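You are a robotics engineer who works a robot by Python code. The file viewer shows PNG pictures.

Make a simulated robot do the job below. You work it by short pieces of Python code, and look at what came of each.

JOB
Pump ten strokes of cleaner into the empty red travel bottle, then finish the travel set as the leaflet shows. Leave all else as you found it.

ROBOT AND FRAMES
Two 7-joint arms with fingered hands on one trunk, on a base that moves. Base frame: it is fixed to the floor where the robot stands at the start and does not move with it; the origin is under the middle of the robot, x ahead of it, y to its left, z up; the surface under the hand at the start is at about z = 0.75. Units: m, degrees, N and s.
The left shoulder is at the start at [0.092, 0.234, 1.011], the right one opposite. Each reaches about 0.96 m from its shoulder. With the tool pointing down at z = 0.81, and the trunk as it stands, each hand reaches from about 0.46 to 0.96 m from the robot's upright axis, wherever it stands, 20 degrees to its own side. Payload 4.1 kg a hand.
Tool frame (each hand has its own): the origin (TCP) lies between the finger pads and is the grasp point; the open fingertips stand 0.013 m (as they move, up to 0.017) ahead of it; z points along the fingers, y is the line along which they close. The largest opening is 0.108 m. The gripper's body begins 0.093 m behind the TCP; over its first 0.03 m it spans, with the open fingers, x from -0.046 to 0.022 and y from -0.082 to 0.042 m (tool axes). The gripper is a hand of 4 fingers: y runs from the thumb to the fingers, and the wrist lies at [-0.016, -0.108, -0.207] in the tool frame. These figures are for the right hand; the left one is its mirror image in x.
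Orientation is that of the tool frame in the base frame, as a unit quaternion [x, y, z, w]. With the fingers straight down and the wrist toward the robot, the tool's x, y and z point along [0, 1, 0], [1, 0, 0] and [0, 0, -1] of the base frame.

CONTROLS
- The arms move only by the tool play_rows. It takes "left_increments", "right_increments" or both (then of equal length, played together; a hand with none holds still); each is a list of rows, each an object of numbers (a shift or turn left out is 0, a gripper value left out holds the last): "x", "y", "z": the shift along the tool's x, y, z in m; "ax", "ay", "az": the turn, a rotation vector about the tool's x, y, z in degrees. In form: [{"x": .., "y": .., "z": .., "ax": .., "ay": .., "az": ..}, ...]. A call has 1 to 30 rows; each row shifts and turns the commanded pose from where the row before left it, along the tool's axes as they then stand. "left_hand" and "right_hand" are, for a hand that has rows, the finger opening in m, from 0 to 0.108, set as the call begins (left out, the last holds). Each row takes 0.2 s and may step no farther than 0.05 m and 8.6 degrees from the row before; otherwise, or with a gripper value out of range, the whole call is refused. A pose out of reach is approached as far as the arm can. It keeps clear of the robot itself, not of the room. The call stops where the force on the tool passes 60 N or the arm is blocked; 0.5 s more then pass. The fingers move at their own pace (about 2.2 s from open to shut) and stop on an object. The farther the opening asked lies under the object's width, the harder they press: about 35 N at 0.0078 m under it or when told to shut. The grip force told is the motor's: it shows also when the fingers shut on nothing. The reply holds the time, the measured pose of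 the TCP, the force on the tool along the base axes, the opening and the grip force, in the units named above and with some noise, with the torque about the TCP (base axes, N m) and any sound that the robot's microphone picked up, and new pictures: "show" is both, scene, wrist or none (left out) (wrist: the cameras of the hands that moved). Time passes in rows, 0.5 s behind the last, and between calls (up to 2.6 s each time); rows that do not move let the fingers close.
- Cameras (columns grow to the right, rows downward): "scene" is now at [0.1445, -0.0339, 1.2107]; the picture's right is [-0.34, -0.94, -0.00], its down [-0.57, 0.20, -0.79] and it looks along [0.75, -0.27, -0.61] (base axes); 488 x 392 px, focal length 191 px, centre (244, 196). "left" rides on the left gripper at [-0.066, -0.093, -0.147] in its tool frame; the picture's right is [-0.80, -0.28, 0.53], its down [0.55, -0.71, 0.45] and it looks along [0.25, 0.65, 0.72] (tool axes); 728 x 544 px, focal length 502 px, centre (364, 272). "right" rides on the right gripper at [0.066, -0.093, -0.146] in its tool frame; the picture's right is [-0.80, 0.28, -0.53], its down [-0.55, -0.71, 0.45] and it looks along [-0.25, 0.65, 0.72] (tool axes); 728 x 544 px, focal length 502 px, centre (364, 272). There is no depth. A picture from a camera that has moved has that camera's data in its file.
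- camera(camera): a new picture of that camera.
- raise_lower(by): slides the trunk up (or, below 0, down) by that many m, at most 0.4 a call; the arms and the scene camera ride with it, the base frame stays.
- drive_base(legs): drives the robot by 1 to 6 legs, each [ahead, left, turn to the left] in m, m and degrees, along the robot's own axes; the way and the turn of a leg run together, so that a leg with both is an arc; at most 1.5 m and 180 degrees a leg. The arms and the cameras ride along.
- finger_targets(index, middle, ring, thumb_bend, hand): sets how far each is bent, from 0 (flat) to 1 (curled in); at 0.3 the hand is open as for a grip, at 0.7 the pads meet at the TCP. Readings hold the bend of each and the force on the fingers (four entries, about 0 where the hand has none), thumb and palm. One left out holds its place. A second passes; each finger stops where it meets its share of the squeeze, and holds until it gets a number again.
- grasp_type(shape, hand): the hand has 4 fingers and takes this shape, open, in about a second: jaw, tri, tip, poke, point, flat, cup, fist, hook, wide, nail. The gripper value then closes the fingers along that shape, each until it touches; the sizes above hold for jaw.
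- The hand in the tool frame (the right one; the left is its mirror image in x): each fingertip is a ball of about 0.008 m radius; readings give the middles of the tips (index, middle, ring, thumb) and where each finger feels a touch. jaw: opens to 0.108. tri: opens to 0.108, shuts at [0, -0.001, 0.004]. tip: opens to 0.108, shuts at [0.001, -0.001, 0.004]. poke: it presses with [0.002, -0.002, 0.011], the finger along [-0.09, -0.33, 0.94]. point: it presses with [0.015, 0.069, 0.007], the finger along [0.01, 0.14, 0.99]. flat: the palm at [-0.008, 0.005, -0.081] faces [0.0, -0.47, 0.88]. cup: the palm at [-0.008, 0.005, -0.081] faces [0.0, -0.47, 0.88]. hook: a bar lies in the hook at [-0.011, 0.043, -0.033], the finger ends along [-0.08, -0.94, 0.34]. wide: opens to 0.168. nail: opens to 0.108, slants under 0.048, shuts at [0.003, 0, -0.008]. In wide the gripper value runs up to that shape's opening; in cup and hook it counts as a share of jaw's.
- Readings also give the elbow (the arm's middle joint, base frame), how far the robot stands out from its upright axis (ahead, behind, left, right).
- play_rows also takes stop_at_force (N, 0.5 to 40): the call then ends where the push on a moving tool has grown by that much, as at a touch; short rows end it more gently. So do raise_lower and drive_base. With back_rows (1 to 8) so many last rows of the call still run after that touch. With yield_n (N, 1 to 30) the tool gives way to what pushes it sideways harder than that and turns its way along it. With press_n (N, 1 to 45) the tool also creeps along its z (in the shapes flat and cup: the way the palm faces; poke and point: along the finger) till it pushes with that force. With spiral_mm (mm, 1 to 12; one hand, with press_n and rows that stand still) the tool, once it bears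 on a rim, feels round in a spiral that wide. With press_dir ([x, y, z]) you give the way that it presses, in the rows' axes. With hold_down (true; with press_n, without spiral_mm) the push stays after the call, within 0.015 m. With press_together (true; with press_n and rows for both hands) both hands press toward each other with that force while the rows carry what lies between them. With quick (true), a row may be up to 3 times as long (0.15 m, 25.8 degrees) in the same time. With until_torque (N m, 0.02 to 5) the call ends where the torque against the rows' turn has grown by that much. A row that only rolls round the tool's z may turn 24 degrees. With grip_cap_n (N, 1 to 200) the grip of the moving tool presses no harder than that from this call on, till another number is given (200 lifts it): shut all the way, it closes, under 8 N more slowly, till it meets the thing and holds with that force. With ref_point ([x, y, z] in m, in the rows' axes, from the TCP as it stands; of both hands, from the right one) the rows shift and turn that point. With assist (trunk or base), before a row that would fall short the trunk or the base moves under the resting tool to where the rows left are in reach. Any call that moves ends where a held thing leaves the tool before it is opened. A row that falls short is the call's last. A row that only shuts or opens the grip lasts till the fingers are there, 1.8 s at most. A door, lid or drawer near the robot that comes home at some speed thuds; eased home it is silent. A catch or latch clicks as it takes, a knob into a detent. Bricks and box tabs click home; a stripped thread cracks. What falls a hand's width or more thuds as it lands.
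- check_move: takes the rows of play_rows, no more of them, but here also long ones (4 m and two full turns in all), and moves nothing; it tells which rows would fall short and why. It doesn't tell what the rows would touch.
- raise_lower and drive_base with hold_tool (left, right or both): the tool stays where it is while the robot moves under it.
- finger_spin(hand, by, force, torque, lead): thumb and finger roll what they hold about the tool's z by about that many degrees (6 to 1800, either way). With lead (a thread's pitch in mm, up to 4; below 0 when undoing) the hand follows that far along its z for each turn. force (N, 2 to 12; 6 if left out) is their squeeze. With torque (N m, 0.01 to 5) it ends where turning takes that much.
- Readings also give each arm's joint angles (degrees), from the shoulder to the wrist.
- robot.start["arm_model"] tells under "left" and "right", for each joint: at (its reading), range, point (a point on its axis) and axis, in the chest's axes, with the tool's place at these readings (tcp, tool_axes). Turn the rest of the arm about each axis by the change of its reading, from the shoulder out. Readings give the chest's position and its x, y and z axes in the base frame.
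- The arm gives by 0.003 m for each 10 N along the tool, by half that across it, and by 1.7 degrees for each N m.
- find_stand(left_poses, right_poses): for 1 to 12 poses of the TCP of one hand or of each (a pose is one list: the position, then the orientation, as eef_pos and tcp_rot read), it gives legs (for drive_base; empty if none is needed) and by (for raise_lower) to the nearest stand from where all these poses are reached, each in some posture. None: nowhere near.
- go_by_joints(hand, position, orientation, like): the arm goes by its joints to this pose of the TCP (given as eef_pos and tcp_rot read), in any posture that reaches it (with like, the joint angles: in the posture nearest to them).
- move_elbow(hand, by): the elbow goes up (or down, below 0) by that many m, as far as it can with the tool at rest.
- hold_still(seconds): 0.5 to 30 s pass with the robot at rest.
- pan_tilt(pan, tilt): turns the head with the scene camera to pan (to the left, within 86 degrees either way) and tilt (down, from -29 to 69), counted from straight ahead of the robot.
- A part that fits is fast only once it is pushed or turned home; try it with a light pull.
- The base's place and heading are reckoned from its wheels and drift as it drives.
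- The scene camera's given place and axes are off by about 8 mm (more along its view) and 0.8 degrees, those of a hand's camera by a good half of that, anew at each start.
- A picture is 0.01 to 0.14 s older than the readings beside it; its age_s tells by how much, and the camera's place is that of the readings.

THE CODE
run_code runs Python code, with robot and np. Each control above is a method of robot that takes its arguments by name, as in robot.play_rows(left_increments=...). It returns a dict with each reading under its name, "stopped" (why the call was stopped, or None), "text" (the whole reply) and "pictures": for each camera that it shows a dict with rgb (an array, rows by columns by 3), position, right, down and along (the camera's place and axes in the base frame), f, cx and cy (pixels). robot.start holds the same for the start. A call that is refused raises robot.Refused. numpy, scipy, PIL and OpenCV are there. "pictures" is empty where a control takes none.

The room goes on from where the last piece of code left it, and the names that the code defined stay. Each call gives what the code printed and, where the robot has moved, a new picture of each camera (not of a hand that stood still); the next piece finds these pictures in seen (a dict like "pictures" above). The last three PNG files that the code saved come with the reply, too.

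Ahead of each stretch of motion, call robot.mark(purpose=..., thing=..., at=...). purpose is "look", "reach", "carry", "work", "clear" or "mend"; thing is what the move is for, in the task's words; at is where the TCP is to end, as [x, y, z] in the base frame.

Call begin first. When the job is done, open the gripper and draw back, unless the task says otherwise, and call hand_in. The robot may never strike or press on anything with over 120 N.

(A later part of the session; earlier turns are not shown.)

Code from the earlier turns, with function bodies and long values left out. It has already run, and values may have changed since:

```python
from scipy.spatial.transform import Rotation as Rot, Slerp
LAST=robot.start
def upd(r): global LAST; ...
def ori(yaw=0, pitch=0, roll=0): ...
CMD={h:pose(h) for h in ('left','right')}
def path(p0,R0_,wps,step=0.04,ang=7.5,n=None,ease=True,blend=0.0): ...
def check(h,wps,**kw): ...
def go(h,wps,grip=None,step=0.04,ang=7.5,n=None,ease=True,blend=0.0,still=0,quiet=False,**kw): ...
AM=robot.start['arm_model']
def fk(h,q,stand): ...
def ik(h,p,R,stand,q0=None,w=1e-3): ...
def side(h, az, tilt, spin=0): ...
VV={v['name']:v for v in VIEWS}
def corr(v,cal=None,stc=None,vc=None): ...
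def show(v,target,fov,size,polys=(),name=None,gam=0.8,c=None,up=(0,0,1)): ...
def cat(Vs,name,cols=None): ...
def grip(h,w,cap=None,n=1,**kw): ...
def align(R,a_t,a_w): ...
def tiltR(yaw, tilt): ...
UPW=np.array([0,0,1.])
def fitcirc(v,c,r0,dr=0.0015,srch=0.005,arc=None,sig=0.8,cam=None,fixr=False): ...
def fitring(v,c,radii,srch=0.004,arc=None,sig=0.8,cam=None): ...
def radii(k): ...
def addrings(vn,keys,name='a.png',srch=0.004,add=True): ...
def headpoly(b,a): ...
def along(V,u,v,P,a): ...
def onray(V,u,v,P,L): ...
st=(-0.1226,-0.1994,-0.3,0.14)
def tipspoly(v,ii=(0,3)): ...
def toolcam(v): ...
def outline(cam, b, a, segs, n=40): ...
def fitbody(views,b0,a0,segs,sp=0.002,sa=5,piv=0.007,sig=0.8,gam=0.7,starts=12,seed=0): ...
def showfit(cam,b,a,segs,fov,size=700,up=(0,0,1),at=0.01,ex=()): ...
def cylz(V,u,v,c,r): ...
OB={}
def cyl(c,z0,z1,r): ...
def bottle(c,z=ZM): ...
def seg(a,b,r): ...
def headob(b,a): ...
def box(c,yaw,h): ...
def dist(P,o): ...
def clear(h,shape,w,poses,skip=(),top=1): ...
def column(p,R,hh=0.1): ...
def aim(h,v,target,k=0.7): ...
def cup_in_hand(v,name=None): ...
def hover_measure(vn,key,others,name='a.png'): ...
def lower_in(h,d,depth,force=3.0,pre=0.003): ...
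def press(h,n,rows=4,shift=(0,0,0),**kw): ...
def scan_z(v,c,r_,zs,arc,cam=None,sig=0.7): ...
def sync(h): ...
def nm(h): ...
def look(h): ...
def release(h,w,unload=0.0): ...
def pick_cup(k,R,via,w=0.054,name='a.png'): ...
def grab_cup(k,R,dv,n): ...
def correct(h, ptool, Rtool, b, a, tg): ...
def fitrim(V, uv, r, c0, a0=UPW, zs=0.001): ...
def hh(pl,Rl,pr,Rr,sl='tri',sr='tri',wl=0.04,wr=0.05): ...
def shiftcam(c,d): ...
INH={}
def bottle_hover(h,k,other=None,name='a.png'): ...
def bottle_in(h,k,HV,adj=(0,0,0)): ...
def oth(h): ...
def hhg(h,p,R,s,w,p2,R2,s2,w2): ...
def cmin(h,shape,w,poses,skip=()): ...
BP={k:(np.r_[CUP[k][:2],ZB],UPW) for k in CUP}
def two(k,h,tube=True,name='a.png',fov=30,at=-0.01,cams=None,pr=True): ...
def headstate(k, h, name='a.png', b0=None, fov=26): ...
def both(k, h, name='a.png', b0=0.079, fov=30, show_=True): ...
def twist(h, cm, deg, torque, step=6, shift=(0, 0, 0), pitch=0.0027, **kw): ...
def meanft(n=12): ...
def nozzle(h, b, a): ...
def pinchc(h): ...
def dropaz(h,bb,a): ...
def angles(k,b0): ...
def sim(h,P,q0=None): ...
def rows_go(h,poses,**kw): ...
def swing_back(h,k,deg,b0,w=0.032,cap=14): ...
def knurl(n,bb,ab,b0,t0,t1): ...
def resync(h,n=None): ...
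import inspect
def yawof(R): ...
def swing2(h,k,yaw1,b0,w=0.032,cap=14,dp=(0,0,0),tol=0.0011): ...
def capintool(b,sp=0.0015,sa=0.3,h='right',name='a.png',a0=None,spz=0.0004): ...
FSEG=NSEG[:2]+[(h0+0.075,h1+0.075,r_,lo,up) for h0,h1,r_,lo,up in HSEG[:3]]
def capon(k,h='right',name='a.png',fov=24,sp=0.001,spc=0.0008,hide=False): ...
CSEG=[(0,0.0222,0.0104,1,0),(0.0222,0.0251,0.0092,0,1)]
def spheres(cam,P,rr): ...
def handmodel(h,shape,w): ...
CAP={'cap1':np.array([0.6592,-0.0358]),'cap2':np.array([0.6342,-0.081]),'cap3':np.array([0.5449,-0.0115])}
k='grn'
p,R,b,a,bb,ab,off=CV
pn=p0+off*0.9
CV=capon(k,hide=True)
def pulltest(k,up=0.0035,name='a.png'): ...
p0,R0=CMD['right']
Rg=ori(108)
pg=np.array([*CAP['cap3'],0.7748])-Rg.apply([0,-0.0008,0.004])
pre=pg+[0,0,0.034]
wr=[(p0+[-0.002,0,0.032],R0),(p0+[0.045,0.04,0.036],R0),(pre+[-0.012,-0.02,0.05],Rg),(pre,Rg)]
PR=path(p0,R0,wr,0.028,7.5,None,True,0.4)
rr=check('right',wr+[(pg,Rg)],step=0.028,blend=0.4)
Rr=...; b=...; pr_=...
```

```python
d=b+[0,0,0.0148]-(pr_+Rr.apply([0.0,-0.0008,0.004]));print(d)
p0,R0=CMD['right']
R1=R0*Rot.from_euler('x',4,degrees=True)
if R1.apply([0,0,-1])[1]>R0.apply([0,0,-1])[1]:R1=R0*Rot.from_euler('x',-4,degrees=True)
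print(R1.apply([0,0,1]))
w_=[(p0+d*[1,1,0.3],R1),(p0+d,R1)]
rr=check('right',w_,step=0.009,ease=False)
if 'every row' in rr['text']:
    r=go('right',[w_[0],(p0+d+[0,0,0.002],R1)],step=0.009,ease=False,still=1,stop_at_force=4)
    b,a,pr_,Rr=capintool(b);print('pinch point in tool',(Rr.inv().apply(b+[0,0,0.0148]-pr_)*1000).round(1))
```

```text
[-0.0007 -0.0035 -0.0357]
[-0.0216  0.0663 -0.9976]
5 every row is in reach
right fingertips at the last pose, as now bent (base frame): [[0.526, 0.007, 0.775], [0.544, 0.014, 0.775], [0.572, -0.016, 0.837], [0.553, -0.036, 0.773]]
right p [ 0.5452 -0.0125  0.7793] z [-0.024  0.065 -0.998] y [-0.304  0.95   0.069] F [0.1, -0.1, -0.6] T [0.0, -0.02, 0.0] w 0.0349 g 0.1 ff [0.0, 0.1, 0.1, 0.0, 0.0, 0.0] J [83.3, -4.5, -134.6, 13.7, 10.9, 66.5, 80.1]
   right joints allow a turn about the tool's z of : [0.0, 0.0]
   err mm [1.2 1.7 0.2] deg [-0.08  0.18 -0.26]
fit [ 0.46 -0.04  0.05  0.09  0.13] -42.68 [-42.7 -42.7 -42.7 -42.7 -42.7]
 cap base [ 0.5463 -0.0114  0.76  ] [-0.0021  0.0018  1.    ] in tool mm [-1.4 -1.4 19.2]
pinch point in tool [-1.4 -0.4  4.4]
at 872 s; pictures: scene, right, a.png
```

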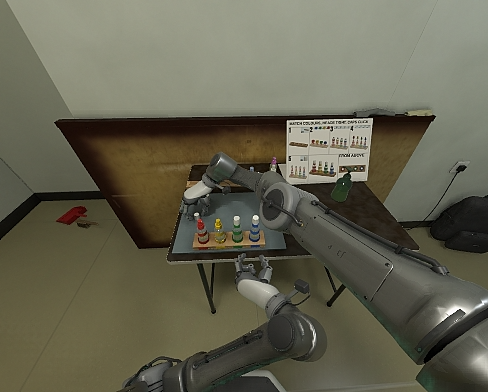

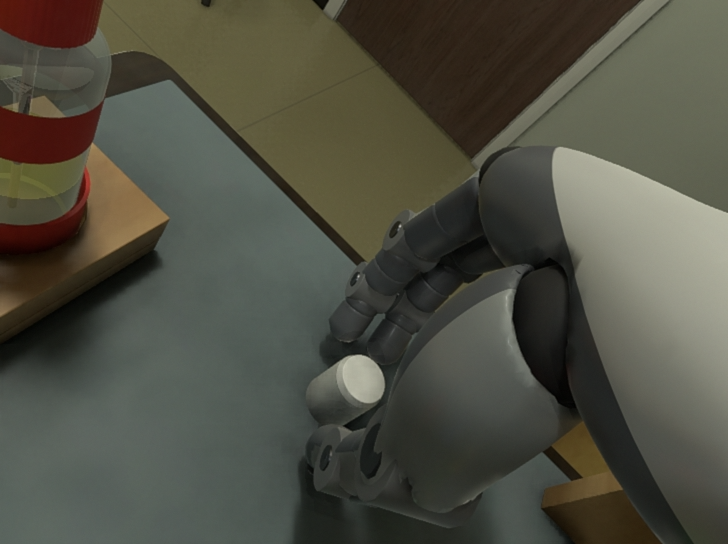

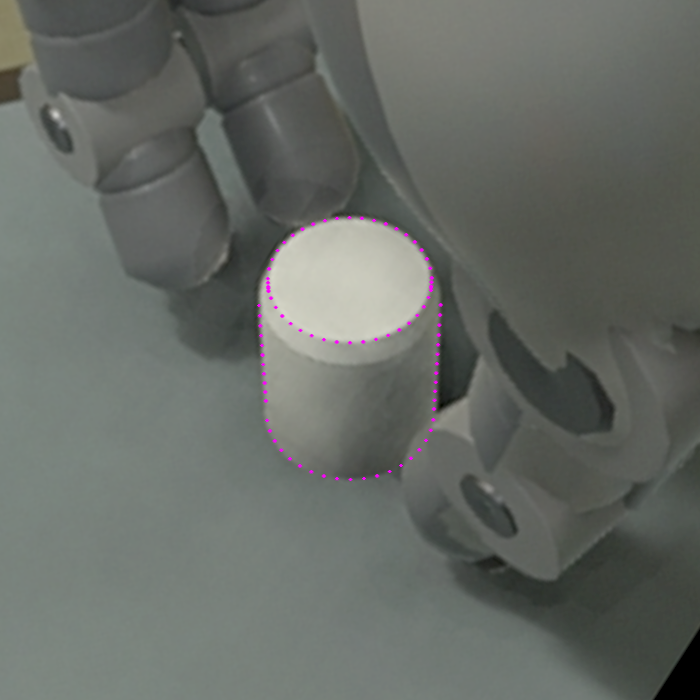

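```python
r=grip('right',0.0,cap=12)
b,a,pr_,Rr=capintool(b,sa=2,name='b.png')
if r['right_grip_width']>0.008 and abs(INH['right'][0][0])<0.004:
    k='yel';bb,ab=BP[k];top=np.array([*(bb+0.07*ab)[:2],0.8788])+[0.0015,0.0005,0]
    OB.pop('cap3',None)
    p0,R0=CMD['right']
    Rn=align(R0,INH['right'][1],UPW);pn=top+[0,0,0.006]-Rn.apply(INH['right'][0])
    wr=[(p0+[-0.001,-0.002,0.02],R0),(pn+[0.06,0.04,-0.002],Rn),(pn+[0.02,0.01,0.008],Rn),(pn+[0.003,0.001,0.005],Rn),(pn,Rn)]
    PR=path(p0,R0,wr,0.026,7.5,None,True,0.35);print(len(PR),clear('right','tri',0.015,PR,top=4))
    robot.mark(purpose='carry',thing='white cap',at=[float(x) for x in pn])
    r=go('right',wr,step=0.026,blend=0.35,still=1)
    CV=capon(k,spc=0.0012,sp=0.0014)
```

```text
right p [ 0.5452 -0.0126  0.7794] z [-0.024  0.065 -0.998] y [-0.304  0.95   0.069] F [0.6, 0.4, -0.1] T [-0.04, -0.01, 0.01] w 0.0119 g 12.3 ff [6.0, 6.7, 0.0, 0.1, 10.9, 0.1] J [83.3, -4.4, -134.6, 13.7, 10.8, 66.5, 80.1]
   left_mean force : [0.07, -0.13, -0.01]
   right_mean force : [-0.05, 0.04, 0.04]
   right_touch : [[0.0055, 0.0077, 0.0034], [-0.0061, 0.0083, 0.0045], None, [-0.0014, -0.0103, 0.0035]]
   right joints allow a turn about the tool's z of : [0.0, 0.0]
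   tips [[0.0104, 0.0112, 0.0033], [-0.0093, 0.0124, 0.004], [-0.0279, -0.0075, -0.0657], [-0.0009, -0.0156, 0.0034]]
fit [-0.09 -0.08 -0.03  0.12  0.21] -34.35 [-34.4 -34.4 -34.4 -34.4 -34.4]
 cap base [ 0.5463 -0.0115  0.76  ] [-0.0035  0.0025  1.    ] in tool mm [-1.4 -1.4 19.3]
10 11.9:Hyel/thumb 18.5:mat/thumb 26.9:Hgrn/thumb 28.5:table/thumb
right p [ 0.4298 -0.1171  0.9066] z [-0.029  0.07  -0.997] y [-0.311  0.947  0.076] F [-0.2, 0.4, 0.0] T [0.01, 0.0, -0.01] w 0.0113 g 12.2 ff [5.9, 6.9, 0.0, 0.0, 10.9, 0.0] J [97.5, 35.2, -109.0, 85.1, -23.1, 39.5, 99.0]
   right_touch : [[0.0058, 0.0076, 0.0041], [-0.0058, 0.0085, 0.0036], None, [-0.0006, -0.0089, 0.0034]]
   right joints allow a turn about the tool's z of : [90.0, -300.0]
   err mm [-1.2 -0.1  2.5] deg [0.13 0.07 0.2 ]
fit [ 2.18  0.53 -0.3   0.31  0.1 ] -56.97 [-57. -57. -57. -57. -57.]
fit [ 0.19  0.14 -0.53 -0.89 -0.34] -67.35 [-67.4 -67.4 -67.4 -67.4 -67.3]
 top [ 0.4324 -0.1167  0.879 ] [-0.013  -0.0012  0.9999] 
 cap [ 0.4313 -0.1168  0.887 ] [ 0.0055 -0.017   0.9998] cap base over the collar mm 27.5 axis-cap mm [1.  0.1 0. ] in tool [-1.6 -1.2 19.8]
at 876 s; pictures: scene, right, b.png, a.png
```

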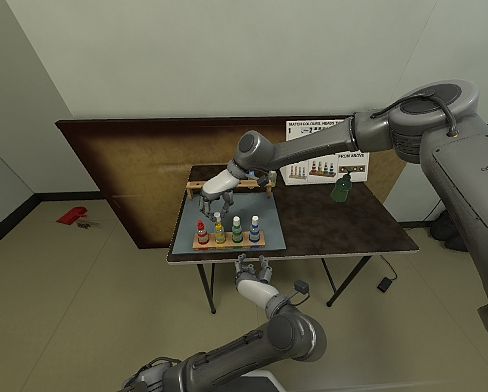

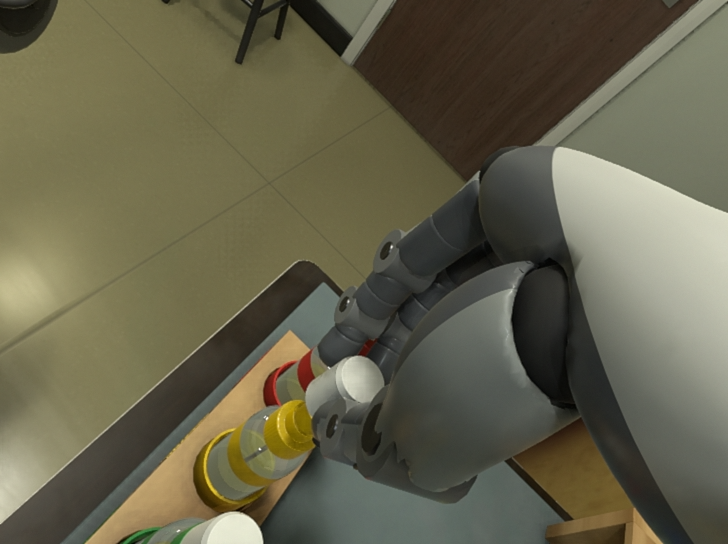

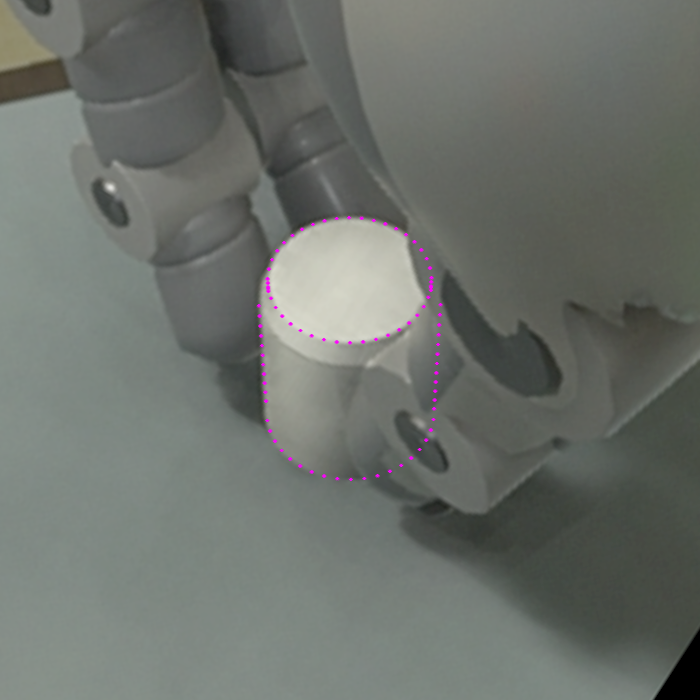

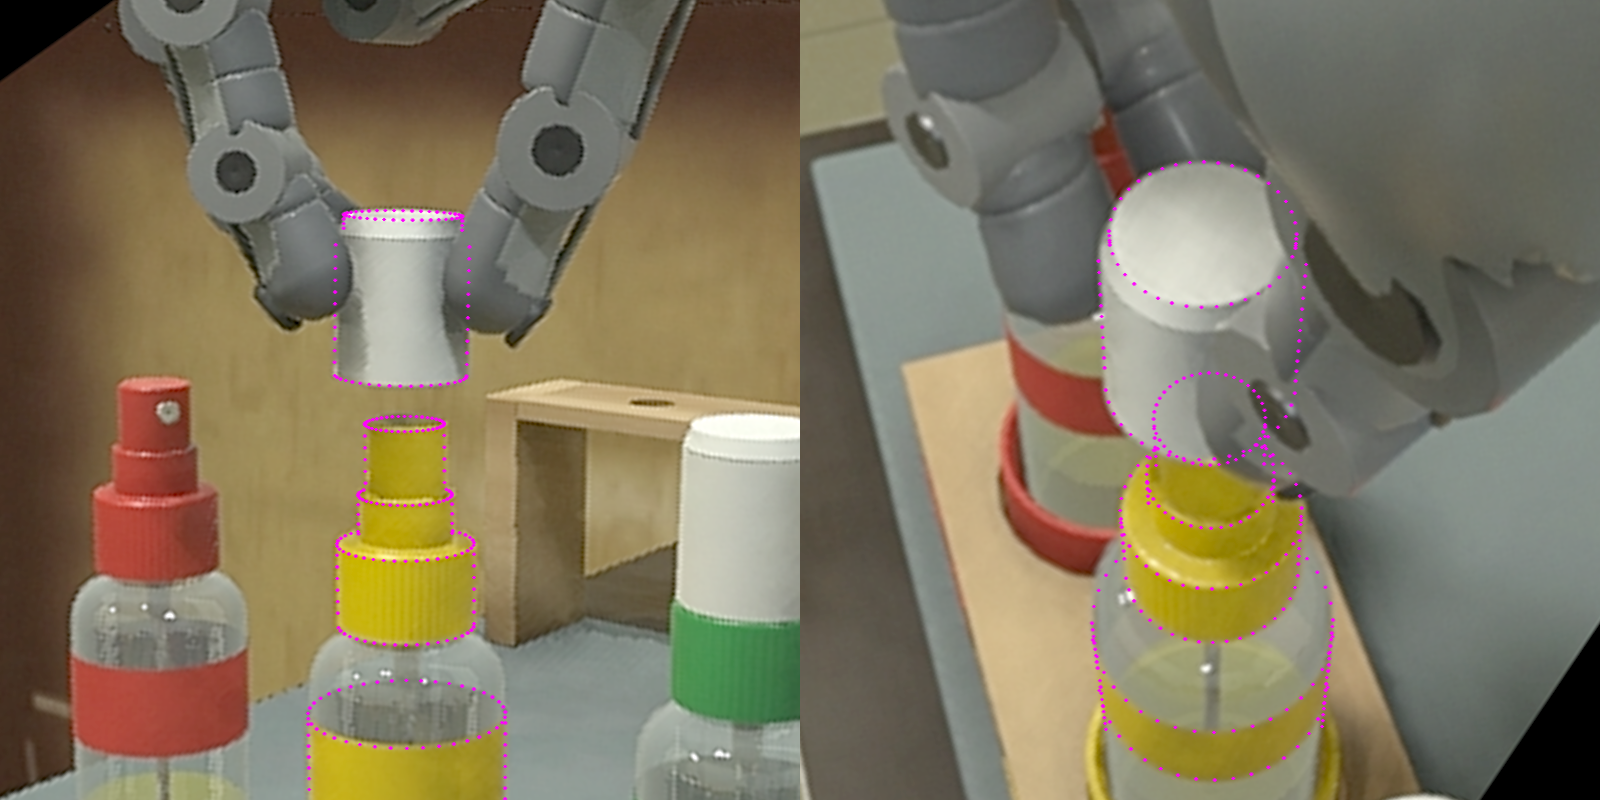

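```python
p,R,b,a,bb,ab,off=CV
p0,R0=CMD['right'];pn=p0+off*1.1
print(clear('right','tri',0.012,[(pn-[0,0,0.028],R0)],skip=('Hyel','byel'),top=3))
robot.mark(purpose='work',thing='white cap',at=[float(x) for x in pn-[0,0,0.027]])
r=go('right',[(pn-[0,0,0.004],R0),(pn-[0,0,0.031],R0)],step=0.004,ease=False,stop_at_force=3.5)
CV=capon(k,hide=True)
```

```text
10.8:Hgrn/thumb 16.3:Hred/middle 26.7:bred/middle
STOPPED: stopped in row 8 (right hand): the force on the tool changed by as much as was asked; the commanded pose now lies on the row's line, as far along as the tool got
right p [ 0.4304 -0.1166  0.8793] z [-0.029  0.07  -0.997] y [-0.311  0.947  0.076] F [-0.1, -0.3, 1.4] T [-0.03, 0.02, 0.02] w 0.0122 g 12.0 ff [6.1, 7.2, 0.1, 0.0, 11.3, 0.1] J [95.0, 33.8, -109.4, 83.7, -23.6, 38.5, 97.5]
   right_touch : [[0.0059, 0.0074, 0.0045], [-0.0063, 0.0078, 0.004], None, [-0.0008, -0.01, 0.0035]]
   right joints allow a turn about the tool's z of : [100.0, -360.0]
   heard : snap
   stopped in row 8 (right hand) : the force on the tool changed by as much as was asked; the commanded pose now lies on the row's line, as far along as the tool got
   err mm [-1.7  0.3  6.2] deg [0.13 0.07 0.2 ]
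fit [-0.63  0.34  0.47  0.14 -0.93] -56.8 [-56.8 -56.8 -56.8 -56.8 -56.8]
fit [-0.07 -0.79  0.74  2.59 -0.18] -63.5 [-63.5 -63.5 -63.5 -63.5 -63.5]
 top [ 0.4322 -0.1164  0.8795] [ 0.0034 -0.0004  1.    ] 
 cap [ 0.4315 -0.1171  0.8606] [0.0144 0.0266 0.9995] cap base over the collar mm 0.6 axis-cap mm [ 0.6  0.7 -0. ] in tool [-1.  -2.4 19. ]
at 878 s; pictures: scene, right, a.png
```

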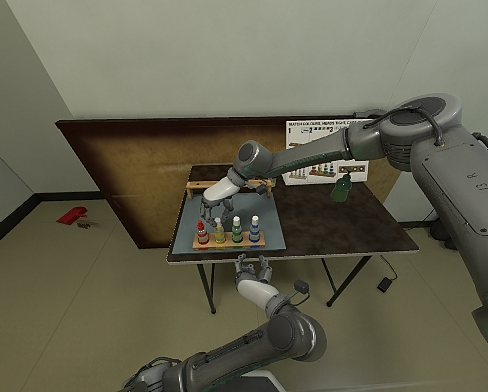

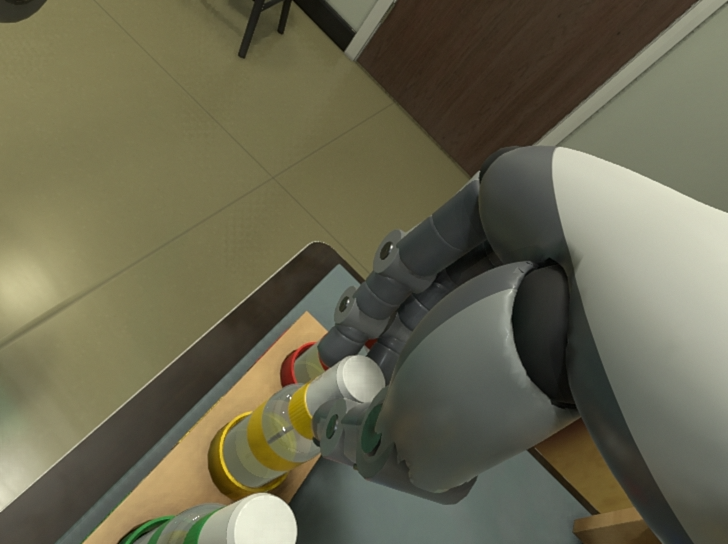

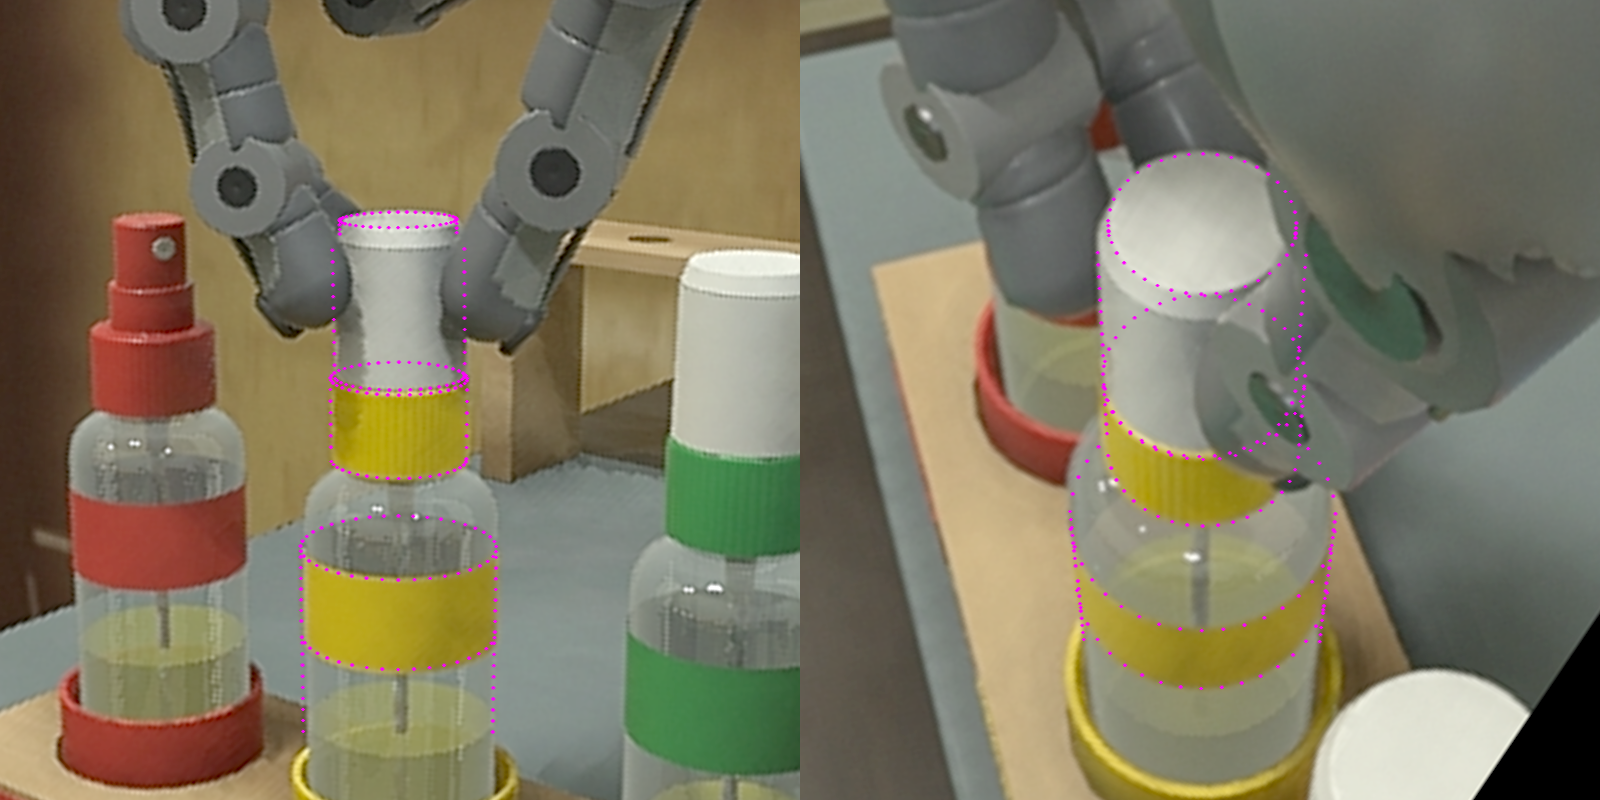

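```python
rise=pulltest(k,up=0.003)
print({k_:LAST[k_] for k_ in LAST if 'elbow' in k_ or 'chest' in k_})
```

```text
fit [ 0.12 -0.12 -0.16  0.01  0.06] -30.54 [-30.5 -30.5 -30.5 -30.5 -30.5]
[-0.09, -0.07, -0.52] None
fit [ 0.26 -0.26  0.17 -0.04  0.11] -29.41 [-29.4 -29.4 -29.4 -29.4 -29.4]
bottle rose mm 2.2
{'left_elbow': [0.0375, -0.0074, 0.768], 'right_elbow': [0.3439, -0.5024, 1.2104], 'chest position': [-0.1177, -0.2002, 1.1404], 'chest axes': [[1.0, -0.0032, -0.0036], [0.0032, 1.0, 0.0005], [0.0036, -0.0005, 1.0]]}
at 880 s; pictures: scene, a.png
```

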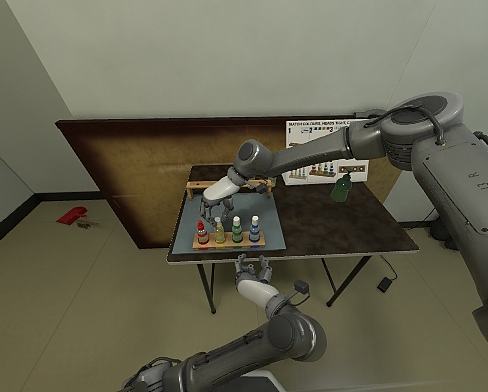

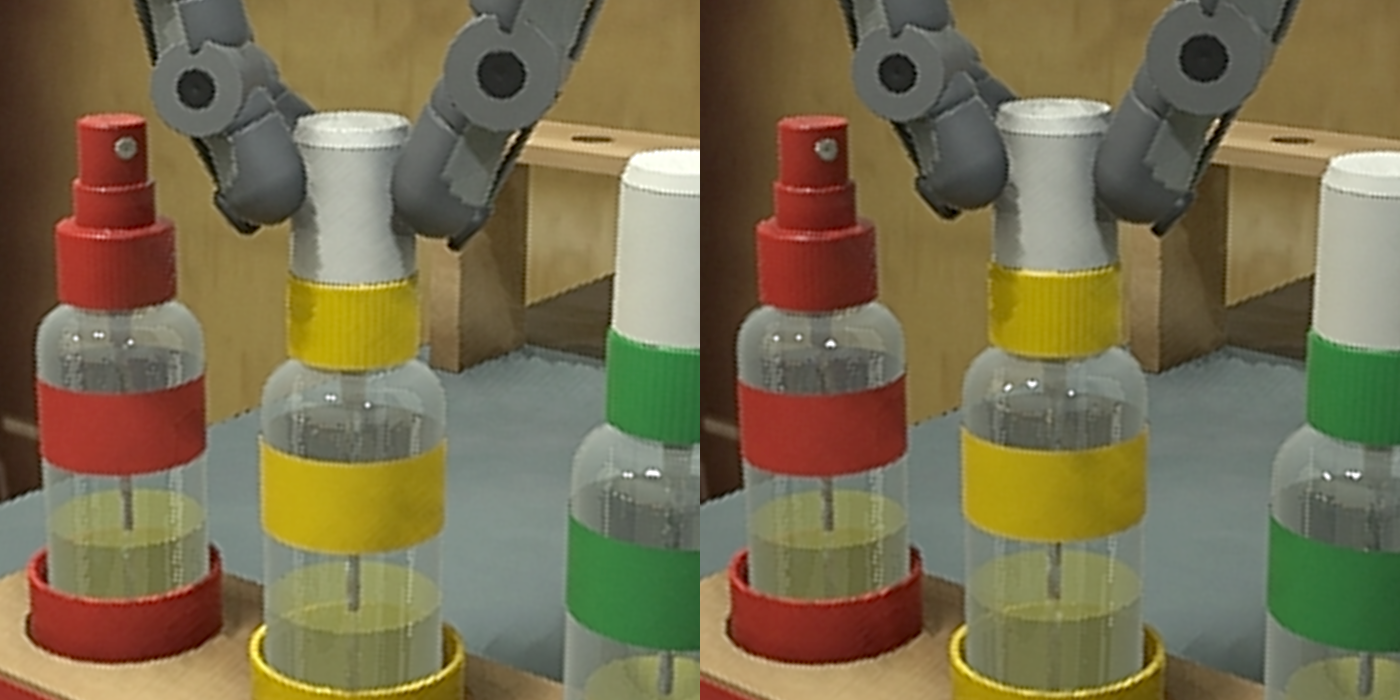

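```python
OB['Hyel']=[('cyl',np.array([0.4322,-0.1166]),0.8468,0.886,0.011)]
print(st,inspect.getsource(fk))
def armclear(h,pts,r=0.055):
    pts=np.array(pts)[2:-1];Q=np.vstack([np.linspace(pts[i],pts[i+1],12) for i in range(len(pts)-1)])
    out=[(round((np.min([dist(Q,o) for o in os_])-r)*1000),k_) for k_,os_ in OB.items() if k_ not in('table','mat')];return sorted(out)[:2]
q=LAST['right_joint angles'];a_,A_,pts=fk('right',q,st);print(np.array(pts).round(3),a_)
for y in(100,110,120,130):
    for t in(48,54,60):
        R_=tiltR(y,t);p_=np.array([*CAP['cap1'],0.7765])-R_.apply([0,-0.0008,0.004])
        q_,e1,e2,mg,pts=ik('right',p_,R_,st,[85,13,-120,45,0,30,55.])
        print(y,t,clear('right','tip',0.032,[(p_,R_)],skip=('cap1',),top=4),'|',q_.round(0),round(e1*1000,1),round(mg),armclear('right',pts))
```

```text
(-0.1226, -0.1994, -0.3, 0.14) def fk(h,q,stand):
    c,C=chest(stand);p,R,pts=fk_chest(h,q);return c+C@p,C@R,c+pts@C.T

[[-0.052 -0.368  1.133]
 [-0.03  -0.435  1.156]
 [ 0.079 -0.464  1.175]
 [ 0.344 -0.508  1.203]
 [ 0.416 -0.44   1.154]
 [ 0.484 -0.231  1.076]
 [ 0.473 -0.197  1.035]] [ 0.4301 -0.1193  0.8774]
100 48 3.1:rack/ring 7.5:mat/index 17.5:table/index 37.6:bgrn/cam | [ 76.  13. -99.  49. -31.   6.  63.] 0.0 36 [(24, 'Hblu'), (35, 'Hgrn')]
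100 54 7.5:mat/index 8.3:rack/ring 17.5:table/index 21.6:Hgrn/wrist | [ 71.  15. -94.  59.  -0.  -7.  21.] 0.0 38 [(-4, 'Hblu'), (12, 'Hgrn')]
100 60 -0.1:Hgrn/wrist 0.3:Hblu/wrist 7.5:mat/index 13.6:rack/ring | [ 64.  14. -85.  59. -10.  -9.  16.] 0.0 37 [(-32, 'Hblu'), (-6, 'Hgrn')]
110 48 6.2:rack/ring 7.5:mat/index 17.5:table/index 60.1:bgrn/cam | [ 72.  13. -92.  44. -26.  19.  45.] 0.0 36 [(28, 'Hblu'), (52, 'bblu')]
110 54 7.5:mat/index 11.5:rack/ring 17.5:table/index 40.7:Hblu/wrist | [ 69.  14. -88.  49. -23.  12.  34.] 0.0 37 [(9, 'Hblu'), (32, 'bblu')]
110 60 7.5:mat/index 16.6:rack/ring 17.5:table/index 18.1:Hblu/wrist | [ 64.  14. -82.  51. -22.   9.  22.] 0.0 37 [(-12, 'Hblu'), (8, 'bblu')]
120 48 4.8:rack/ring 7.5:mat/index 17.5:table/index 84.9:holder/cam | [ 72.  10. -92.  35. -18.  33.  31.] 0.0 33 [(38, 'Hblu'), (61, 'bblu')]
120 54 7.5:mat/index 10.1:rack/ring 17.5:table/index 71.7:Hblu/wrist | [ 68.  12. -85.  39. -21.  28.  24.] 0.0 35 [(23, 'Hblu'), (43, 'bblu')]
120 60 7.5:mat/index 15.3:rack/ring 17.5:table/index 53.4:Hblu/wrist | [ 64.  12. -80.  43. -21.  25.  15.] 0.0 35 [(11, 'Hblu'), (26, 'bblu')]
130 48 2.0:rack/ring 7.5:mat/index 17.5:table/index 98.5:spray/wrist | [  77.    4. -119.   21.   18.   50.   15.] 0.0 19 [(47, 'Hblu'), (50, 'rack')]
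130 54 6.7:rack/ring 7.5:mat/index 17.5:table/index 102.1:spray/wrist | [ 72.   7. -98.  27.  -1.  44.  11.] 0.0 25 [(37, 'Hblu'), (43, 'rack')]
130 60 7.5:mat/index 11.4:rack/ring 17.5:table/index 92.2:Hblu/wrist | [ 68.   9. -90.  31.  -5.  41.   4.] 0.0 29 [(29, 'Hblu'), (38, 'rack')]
at 880 s; pictures: none, as the robot has not moved
```

```python
for az in(10,0,-10,-20):
    for t in(30,36,42):
        R_=side('left',az,t);p_=np.array([*CAP['cap1'],0.7765])-R_.apply([0,-0.001,0.004])
        q_,e1,e2,mg,pts=ik('left',p_,R_,st,[45,0,-50,80,110,90,-30.])
        p2=np.array([0.4296,-0.0585,0.877])-R_.apply([0,-0.001,0.004]);q2,f1,f2,mg2,pts2=ik('left',p2,R_,st,q_)
        print(az,t,clear('left','tip',0.032,[(p_,R_)],skip=('cap1','table'),top=3),'|',q_.round(0),round(e1*1000,1),round(mg),armclear('left',pts),'| place',clear('left','tip',0.032,[(p2,R_)],skip=('Hred','bred'),top=1),q2.round(0),round(mg2))
print(AM['left']['range'])
```

```text
10 30 2.5:rack/thumb 7.4:mat/thumb 81.6:Hgrn/wrist | [ 47. -10.  11.  71. 125.  95. -74.] 0.0 13 [(-22, 'Hyel'), (3, 'Hgrn')] | place 6.4:Hyel/thumb [  21.  -23.  -12.  126.  103.  115. -104.] 0
10 36 7.1:mat/thumb 8.1:rack/thumb 59.5:Hgrn/wrist | [ 43.  -9.   6.  74. 126.  93. -70.] 0.0 14 [(-31, 'Hyel'), (-7, 'Hgrn')] | place 6.0:Hyel/thumb [ 18. -20. -16. 128. 105. 114. -97.] 1
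10 42 6.9:mat/thumb 13.6:rack/thumb 37.0:Hgrn/wrist | [ 40.  -8.   2.  77. 126.  91. -64.] 0.0 15 [(-42, 'Hyel'), (-17, 'Hgrn')] | place 5.7:Hyel/thumb [ 15. -18. -19. 129. 106. 110. -91.] 5
0 30 6.1:rack/index 7.4:mat/thumb 67.4:Hgrn/wrist | [ 42.  -9.   9.  78. 131.  91. -84.] 0.0 14 [(-25, 'Hyel'), (-8, 'Hred')] | place 9.3:Hyel/thumb [  19.  -19.  -12.  131.  112.  114. -109.] 1
0 36 7.1:mat/thumb 11.7:rack/index 44.4:Hgrn/wrist | [ 39.  -7.   5.  81. 132.  89. -79.] 0.0 16 [(-33, 'Hyel'), (-12, 'Hred')] | place 9.6:Hyel/thumb [  16.  -17.  -15.  133.  115.  111. -103.] 4
0 42 6.9:mat/thumb 17.2:rack/index 20.7:Hgrn/wrist | [ 36.  -6.   1.  84. 133.  85. -73.] 0.0 17 [(-42, 'Hyel'), (-16, 'byel')] | place 10.0:Hyel/thumb [ 13. -14. -18. 134. 117. 107. -97.] 8
-10 30 -0.5:rack/index 7.4:mat/thumb 53.2:Hyel/wrist | [ 39.  -7.   8.  83. 138.  87. -93.] 0.0 16 [(-20, 'Hyel'), (-18, 'Hred')] | place 13.1:Hyel/thumb [  17.  -16.  -11.  135.  122.  112. -115.] 3
-10 36 5.0:rack/index 7.1:mat/thumb 31.2:Hyel/wrist | [ 35.  -6.   5.  86. 140.  83. -88.] 0.0 17 [(-26, 'Hyel'), (-24, 'Hred')] | place 13.8:Hyel/thumb [  14.  -14.  -13.  137.  126.  108. -109.] 7
-10 42 6.9:mat/thumb 8.7:Hyel/wrist 10.5:rack/index | [ 32.  -4.   2.  89. 141.  79. -83.] 0.0 19 [(-34, 'Hyel'), (-29, 'Hred')] | place 14.5:Hyel/thumb [  11.  -11.  -15.  138.  128.  104. -102.] 6
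-20 30 -6.1:rack/index 7.4:mat/thumb 45.7:Hyel/wrist | [  36.   -5.    9.   87.  146.   82. -103.] 0.0 18 [(-23, 'Hred'), (-7, 'Hyel')] | place 17.7:Hyel/thumb [  16.  -13.   -8.  138.  134.  110. -121.] 5
-20 36 -1.3:rack/index 7.1:mat/thumb 25.8:Hyel/wrist | [ 33.  -4.   6.  89. 148.  78. -99.] 0.0 16 [(-29, 'Hred'), (-10, 'Hyel')] | place 18.4:Hyel/thumb [  13.  -10.   -9.  140.  138.  106. -114.] 4
-20 42 4.0:rack/index 6.6:Hyel/wrist 6.9:mat/thumb | [ 30.  -2.   4.  91. 150.  73. -93.] 0.0 14 [(-35, 'Hred'), (-18, 'bred')] | place 19.0:Hyel/thumb [  10.   -7.  -11.  141.  142.  101. -107.] 3
[[-66.0, 170.0], [-23.0, 147.0], [-147.0, 147.0], [2.0, 144.0], [-164.0, 164.0], [-115.0, 115.0], [-172.0, 172.0]]
at 880 s; pictures: none, as the robot has not moved
```

```python
T=52
for y in(80,90,100,110,123,140,160):
    R_=tiltR(y,T);p2=np.array([0.4296,-0.0585,0.8765])-R_.apply([0,-0.0008,0.004])
    q2,f1,f2,mg2,pts2=ik('right',p2,R_,st,[90,35,-100,85,-20,10,60.])
    print(y,clear('right','tip',0.030,[(p2,R_)],skip=('Hred','bred'),top=2),hh(*CMD['left'],p2,R_,'tip','tip',0.04,0.032),q2.round(0),round(f1*1000,1),round(mg2),armclear('right',pts2))
Rg=tiltR(122,T);pg=np.array([*CAP['cap1'],0.7765])-Rg.apply([0,-0.0008,0.004]);zg=Rg.apply([0,0,1])
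pre=pg-0.034*zg+[0,0,-0.004]
p0,R0=CMD['right'];p0=p0-[0,0,0.0027]
wr=[(p0+[0,0,0.032],R0),(p0+[0.05,0.01,0.038],tiltR(110,8)),(pre+[-0.05,-0.015,0.06],tiltR(120,38)),(pre+[-0.012,-0.004,0.012],Rg),(pre,Rg)]
PR=path(p0,R0,wr,0.028,7,None,True,0.4);print(len(PR),clear('right','tip',0.033,PR[2:],top=6))
print(clear('right','tip',0.032,path(pre,Rg,[(pg,Rg)],0.005),top=4))
q=np.array(LAST['right_joint angles'],float)
for p_,R_ in PR[3::2]+[(pg,Rg)]:
    q,e1,e2,mg,pts=ik('right',p_,R_,st,q);print(q.round(0),armclear('right',pts))
rr=check('right',wr+[(pg,Rg)],step=0.028,ang=7,blend=0.4)
```

```text
80 15.3:Hyel/thumb 27.6:byel/thumb (np.float64(47.6), 'index', 'cam') [  82.   22. -100.  118.    6.  -74.   40.] 0.0 26 [(142, 'Hblu'), (148, 'Hgrn')]
90 10.9:Hyel/thumb 26.8:byel/thumb (np.float64(25.6), 'index', 'cam') [ 69.  25. -89. 119.   4. -65.  20.] 0.0 25 [(129, 'Hblu'), (139, 'Hgrn')]
100 5.8:Hyel/thumb 25.7:byel/thumb (np.float64(18.7), 'index', 'cam') [  86.   30. -106.  118.   -3.  -47.   39.] 0.1 26 [(132, 'Hgrn'), (135, 'Hblu')]
110 1.6:Hyel/thumb 24.7:byel/thumb (np.float64(31.2), 'index', 'cam') [  83.   34. -104.  116.   -5.  -33.   33.] 0.0 28 [(118, 'Hgrn'), (119, 'Hblu')]
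123 -2.3:Hyel/thumb 24.3:byel/thumb (np.float64(54.8), 'thumb', 'cam') [  87.   37. -107.  107.  -27.  -11.   50.] 0.0 37 [(97, 'Hblu'), (104, 'Hgrn')]
140 -1.0:Hyel/thumb 20.8:Hblu/cam (np.float64(79.1), 'thumb', 'cam') [ 73.  37. -87.  94. -46.  22.  52.] 0.0 50 [(80, 'Hblu'), (93, 'Hgrn')]
160 6.0:Hyel/thumb 10.4:Hblu/cam (np.float64(99.4), 'index', 'index') [ 71.  32. -82.  81. -37.  48.  31.] 0.0 55 [(81, 'Hblu'), (94, 'Hgrn')]
12 18.1:cap1/thumb 20.0:rack/thumb 24.4:mat/index 28.6:Hyel/index 34.4:table/index 35.7:Hred/index
3.7:cap1/thumb 7.5:mat/index 7.8:rack/ring 17.5:table/index
[ 89.  32. -89.  73. -50.  49. 107.] [(186, 'Hblu'), (188, 'Hgrn')]
[ 79.  28. -78.  68. -63.  48.  98.] [(150, 'Hblu'), (158, 'Hgrn')]
[ 73.  24. -72.  61. -66.  43.  81.] [(110, 'Hblu'), (126, 'Hgrn')]
[ 66.  20. -69.  55. -61.  36.  59.] [(59, 'Hblu'), (84, 'bblu')]
[ 64.  15. -70.  46. -49.  34.  41.] [(34, 'Hblu'), (55, 'bblu')]
[ 68.  10. -82.  34. -26.  35.  27.] [(28, 'Hblu'), (49, 'bblu')]
13 every row is in reach
right fingertips at the last pose, as now bent (base frame): [[0.649, -0.029, 0.769], [0.658, -0.022, 0.783], [0.626, -0.061, 0.844], [0.667, -0.049, 0.777]]
at 880 s; pictures: scene
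```

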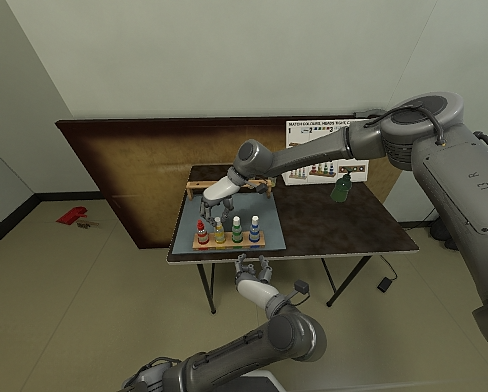

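```python
p0,R0=CMD['right']
robot.mark(purpose='clear',thing='yellow bottle',at=[float(x) for x in p0+[0.05,0.01,0.035]])
r=go('right',[(p0-[0,0,0.0027],R0)],n=2,ease=False,quiet=True)
r=upd(robot.play_rows(right_increments=[dict(x=0.)]*2,right_hand=0.032))
r=go('right',wr[:2],step=0.025,ang=7,blend=0.4,quiet=True)
robot.mark(purpose='reach',thing='white cap',at=[float(x) for x in pg])
r=upd(robot.grasp_type(shape='tip',hand='right'));print(r['right_grip_width'])
r=go('right',wr[2:4],grip=0.032,step=0.02,ang=5.5,blend=0.4,still=2)
pts=fk('right',r['right_joint angles'],st)[2];print(armclear('right',pts),r['right_elbow'],r['right_fingertips'])
b,a,pr_,Rr=capintool(np.array([*CAP['cap1'],0.760]),sp=0.002)
cl=corr(VV[look('left')],vc=np.zeros(6));cat([show(None,np.array([0.55,-0.2,0.88]),70,900,c=cl)],'b.png')
```

```text
0.1025
right p [ 0.6237 -0.0558  0.807 ] z [ 0.668  0.412 -0.619] y [-0.528  0.849 -0.004] F [0.8, -0.3, -0.1] T [0.03, 0.0, 0.0] w 0.0323 g 0.1 ff [0.0, 0.0, 0.1, 0.0, 0.1, 0.0] J [69.3, 21.2, -83.8, 55.4, -33.5, 25.6, 38.3]
   left_mean force : [-0.03, -0.38, 0.05]
   right_mean force : [0.73, -0.27, -0.26]
   right joints allow a turn about the tool's z of : [60.0, -170.0]
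   err mm [ 2.3 -0.8 -0.9] deg [-0.35  0.1  -0.12]
[(48, 'Hblu'), (71, 'bblu')] [0.3264, -0.4721, 1.0206] [[-0.0008, 0.0232, 0.0042], [-0.0094, -0.0041, -0.0509], [-0.0272, -0.0084, -0.0596], [-0.0023, -0.0241, 0.0023]]
fit [-0.05 -0.81  0.03 -0.   -0.02] -35.35 [-35.4 -35.4 -35.4 -35.4 -35.4]
 cap base [ 0.6591 -0.0366  0.76  ] [ 0.0004 -0.0001  1.    ] in tool mm [12.7 -1.8 61.2]
at 888 s; pictures: scene, right, a.png, b.png
```

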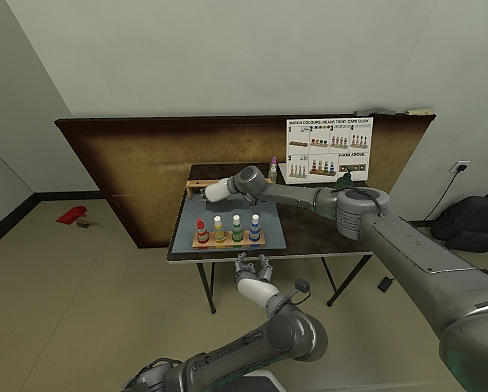

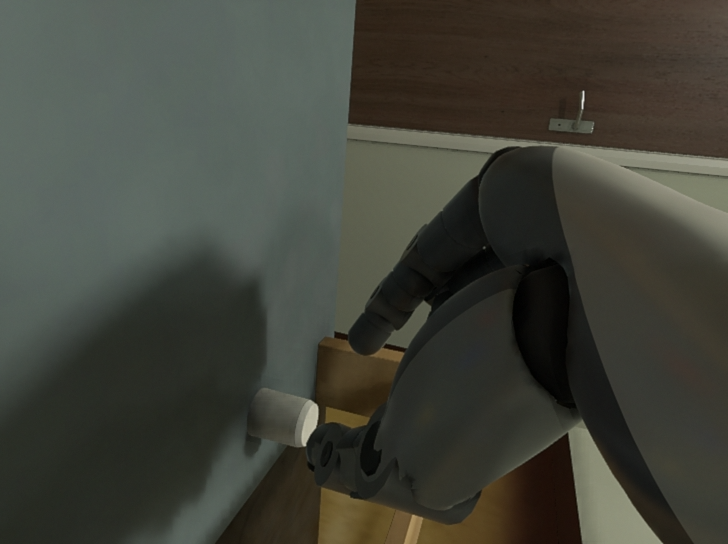

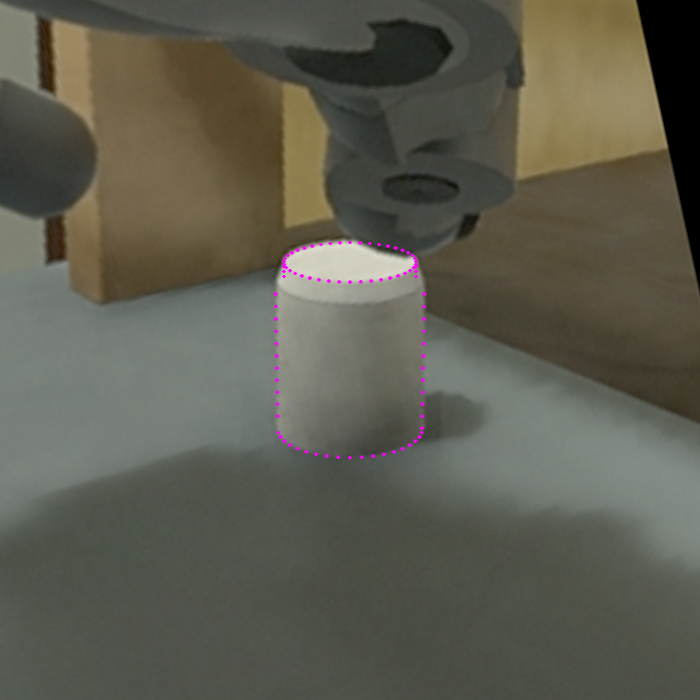

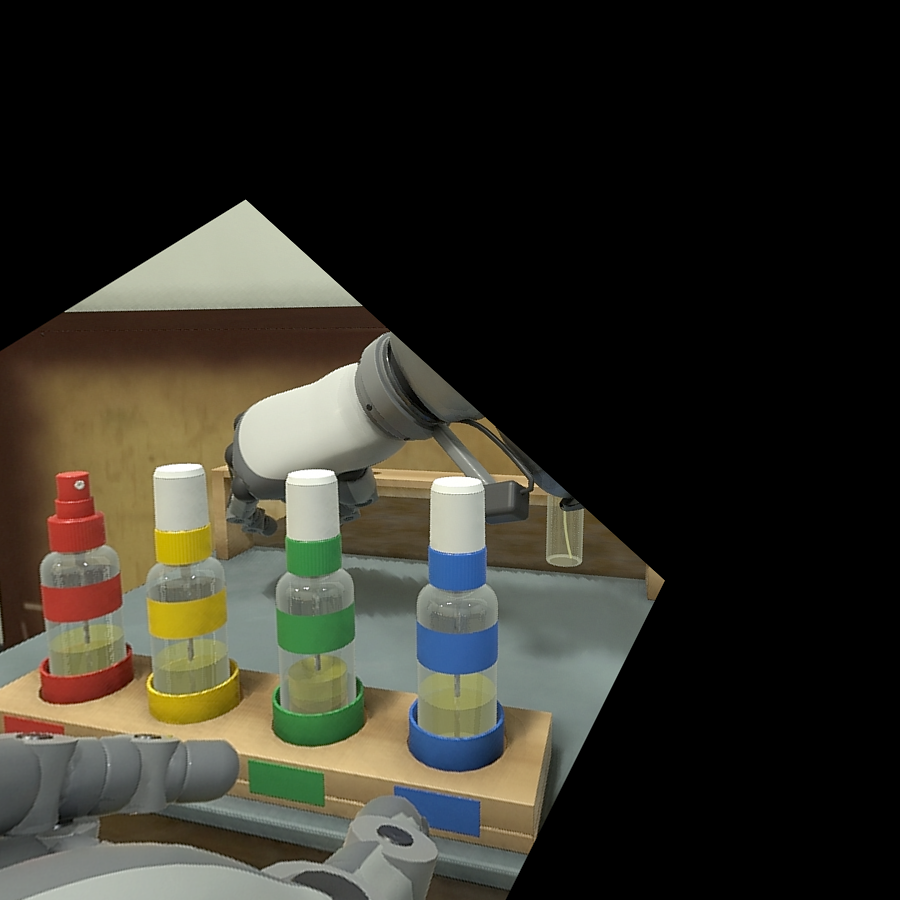

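```python
PT=np.array([-0.0008,-0.0008,0.0036])
d=b+[0,0,0.0155]-(pr_+Rr.apply(PT));print(d)
p0,R0=CMD['right']
r=go('right',[(p0+d-0.026*zg+[0,0,-0.003],R0),(p0+d,R0)],step=0.009,ease=False,stop_at_force=4)
pts=fk('right',r['right_joint angles'],st)[2];print(armclear('right',pts))
b,a,pr_,Rr=capintool(b);print('pinch point in tool',(Rr.inv().apply(b+[0,0,0.0155]-pr_)*1000).round(1))
```

```text
[ 0.032   0.0185 -0.0307]
right p [ 0.6554 -0.0362  0.7764] z [ 0.671  0.409 -0.619] y [-0.526  0.85  -0.008] F [-0.3, -0.5, 0.2] T [0.02, -0.03, 0.02] w 0.0323 g 0.1 ff [0.1, 0.0, 0.1, 0.1, 0.1, 0.0] J [68.0, 10.8, -81.2, 36.2, -28.9, 33.4, 28.8]
   right joints allow a turn about the tool's z of : [50.0, -180.0]
   err mm [ 2.   0.3 -0.8] deg [-0.52 -0.05 -0.23]
[(29, 'Hblu'), (49, 'bblu')]
fit [ 0.94  0.48  0.02 -0.02 -0.06] -26.91 [-26.9 -26.9 -26.9 -26.9 -26.9]
 cap base [ 0.6601 -0.0361  0.76  ] [ 0.0011 -0.0005  1.    ] in tool mm [11.  -2.6 13.4]
pinch point in tool [-1.1 -2.7  3.8]
at 890 s; pictures: scene, right, a.png
```

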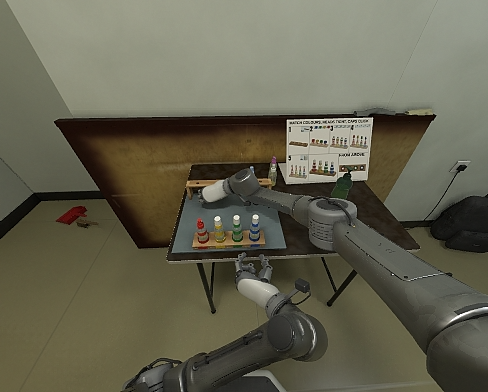

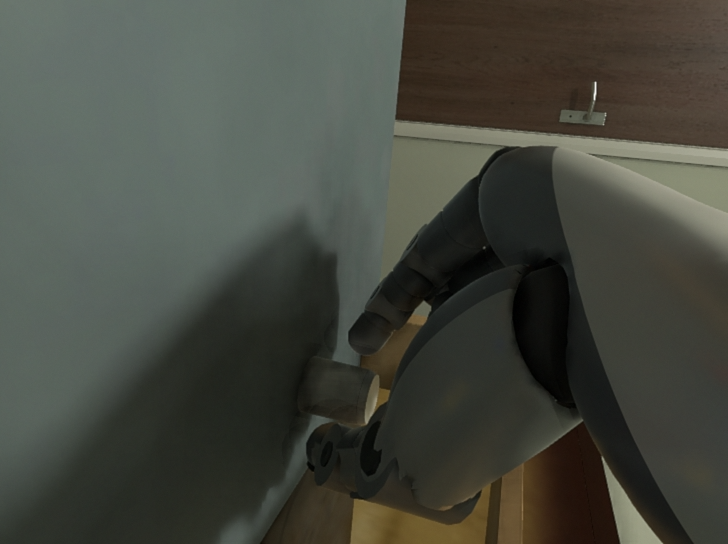

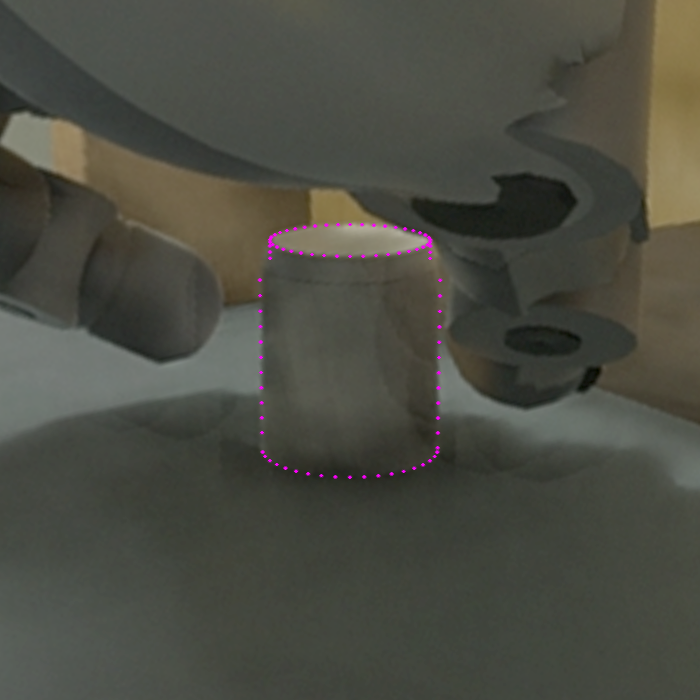

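```python
p0,R0=CMD['right']
r=go('right',[(p0+R0.apply([0,-0.0014,0]),R0)],n=1,quiet=True)
r=grip('right',0.0,cap=9)
b,a,pr_,Rr=capintool(b,sa=3);print('pinch point in tool',(Rr.inv().apply(b+0.0155*a-pr_)*1000).round(1))
```

```text
right p [ 0.6551 -0.0377  0.776 ] z [ 0.671  0.409 -0.619] y [-0.526  0.85  -0.008] F [0.0, 0.5, 0.2] T [0.0, 0.0, 0.01] w 0.0168 g 9.5 ff [8.2, 0.1, 0.1, 0.0, 8.5, 0.0] J [68.0, 11.0, -81.2, 36.3, -28.9, 33.5, 28.8]
   left_mean force : [0.15, -0.09, 0.08]
   right_mean force : [0.23, -0.03, 0.19]
   right_touch : [[0.0007, 0.0094, 0.0041], None, None, [-0.0003, -0.0113, 0.0029]]
   right joints allow a turn about the tool's z of : [50.0, -180.0]
   tips [[0.0006, 0.0142, 0.0037], [-0.0092, -0.0045, -0.0557], [-0.0268, -0.0074, -0.0647], [0.0002, -0.0173, 0.0029]]
fit [-0.9  -0.48 -0.59  0.46  0.68] -20.45 [-20.4 -20.4 -20.4 -20.4 -20.4]
 cap base [ 0.6593 -0.0367  0.7595] [-0.0111  0.0092  0.9999] in tool mm [11.3 -1.1 13.5]
pinch point in tool [-0.9 -0.9  3.9]
at 894 s; pictures: scene, right, a.png
```

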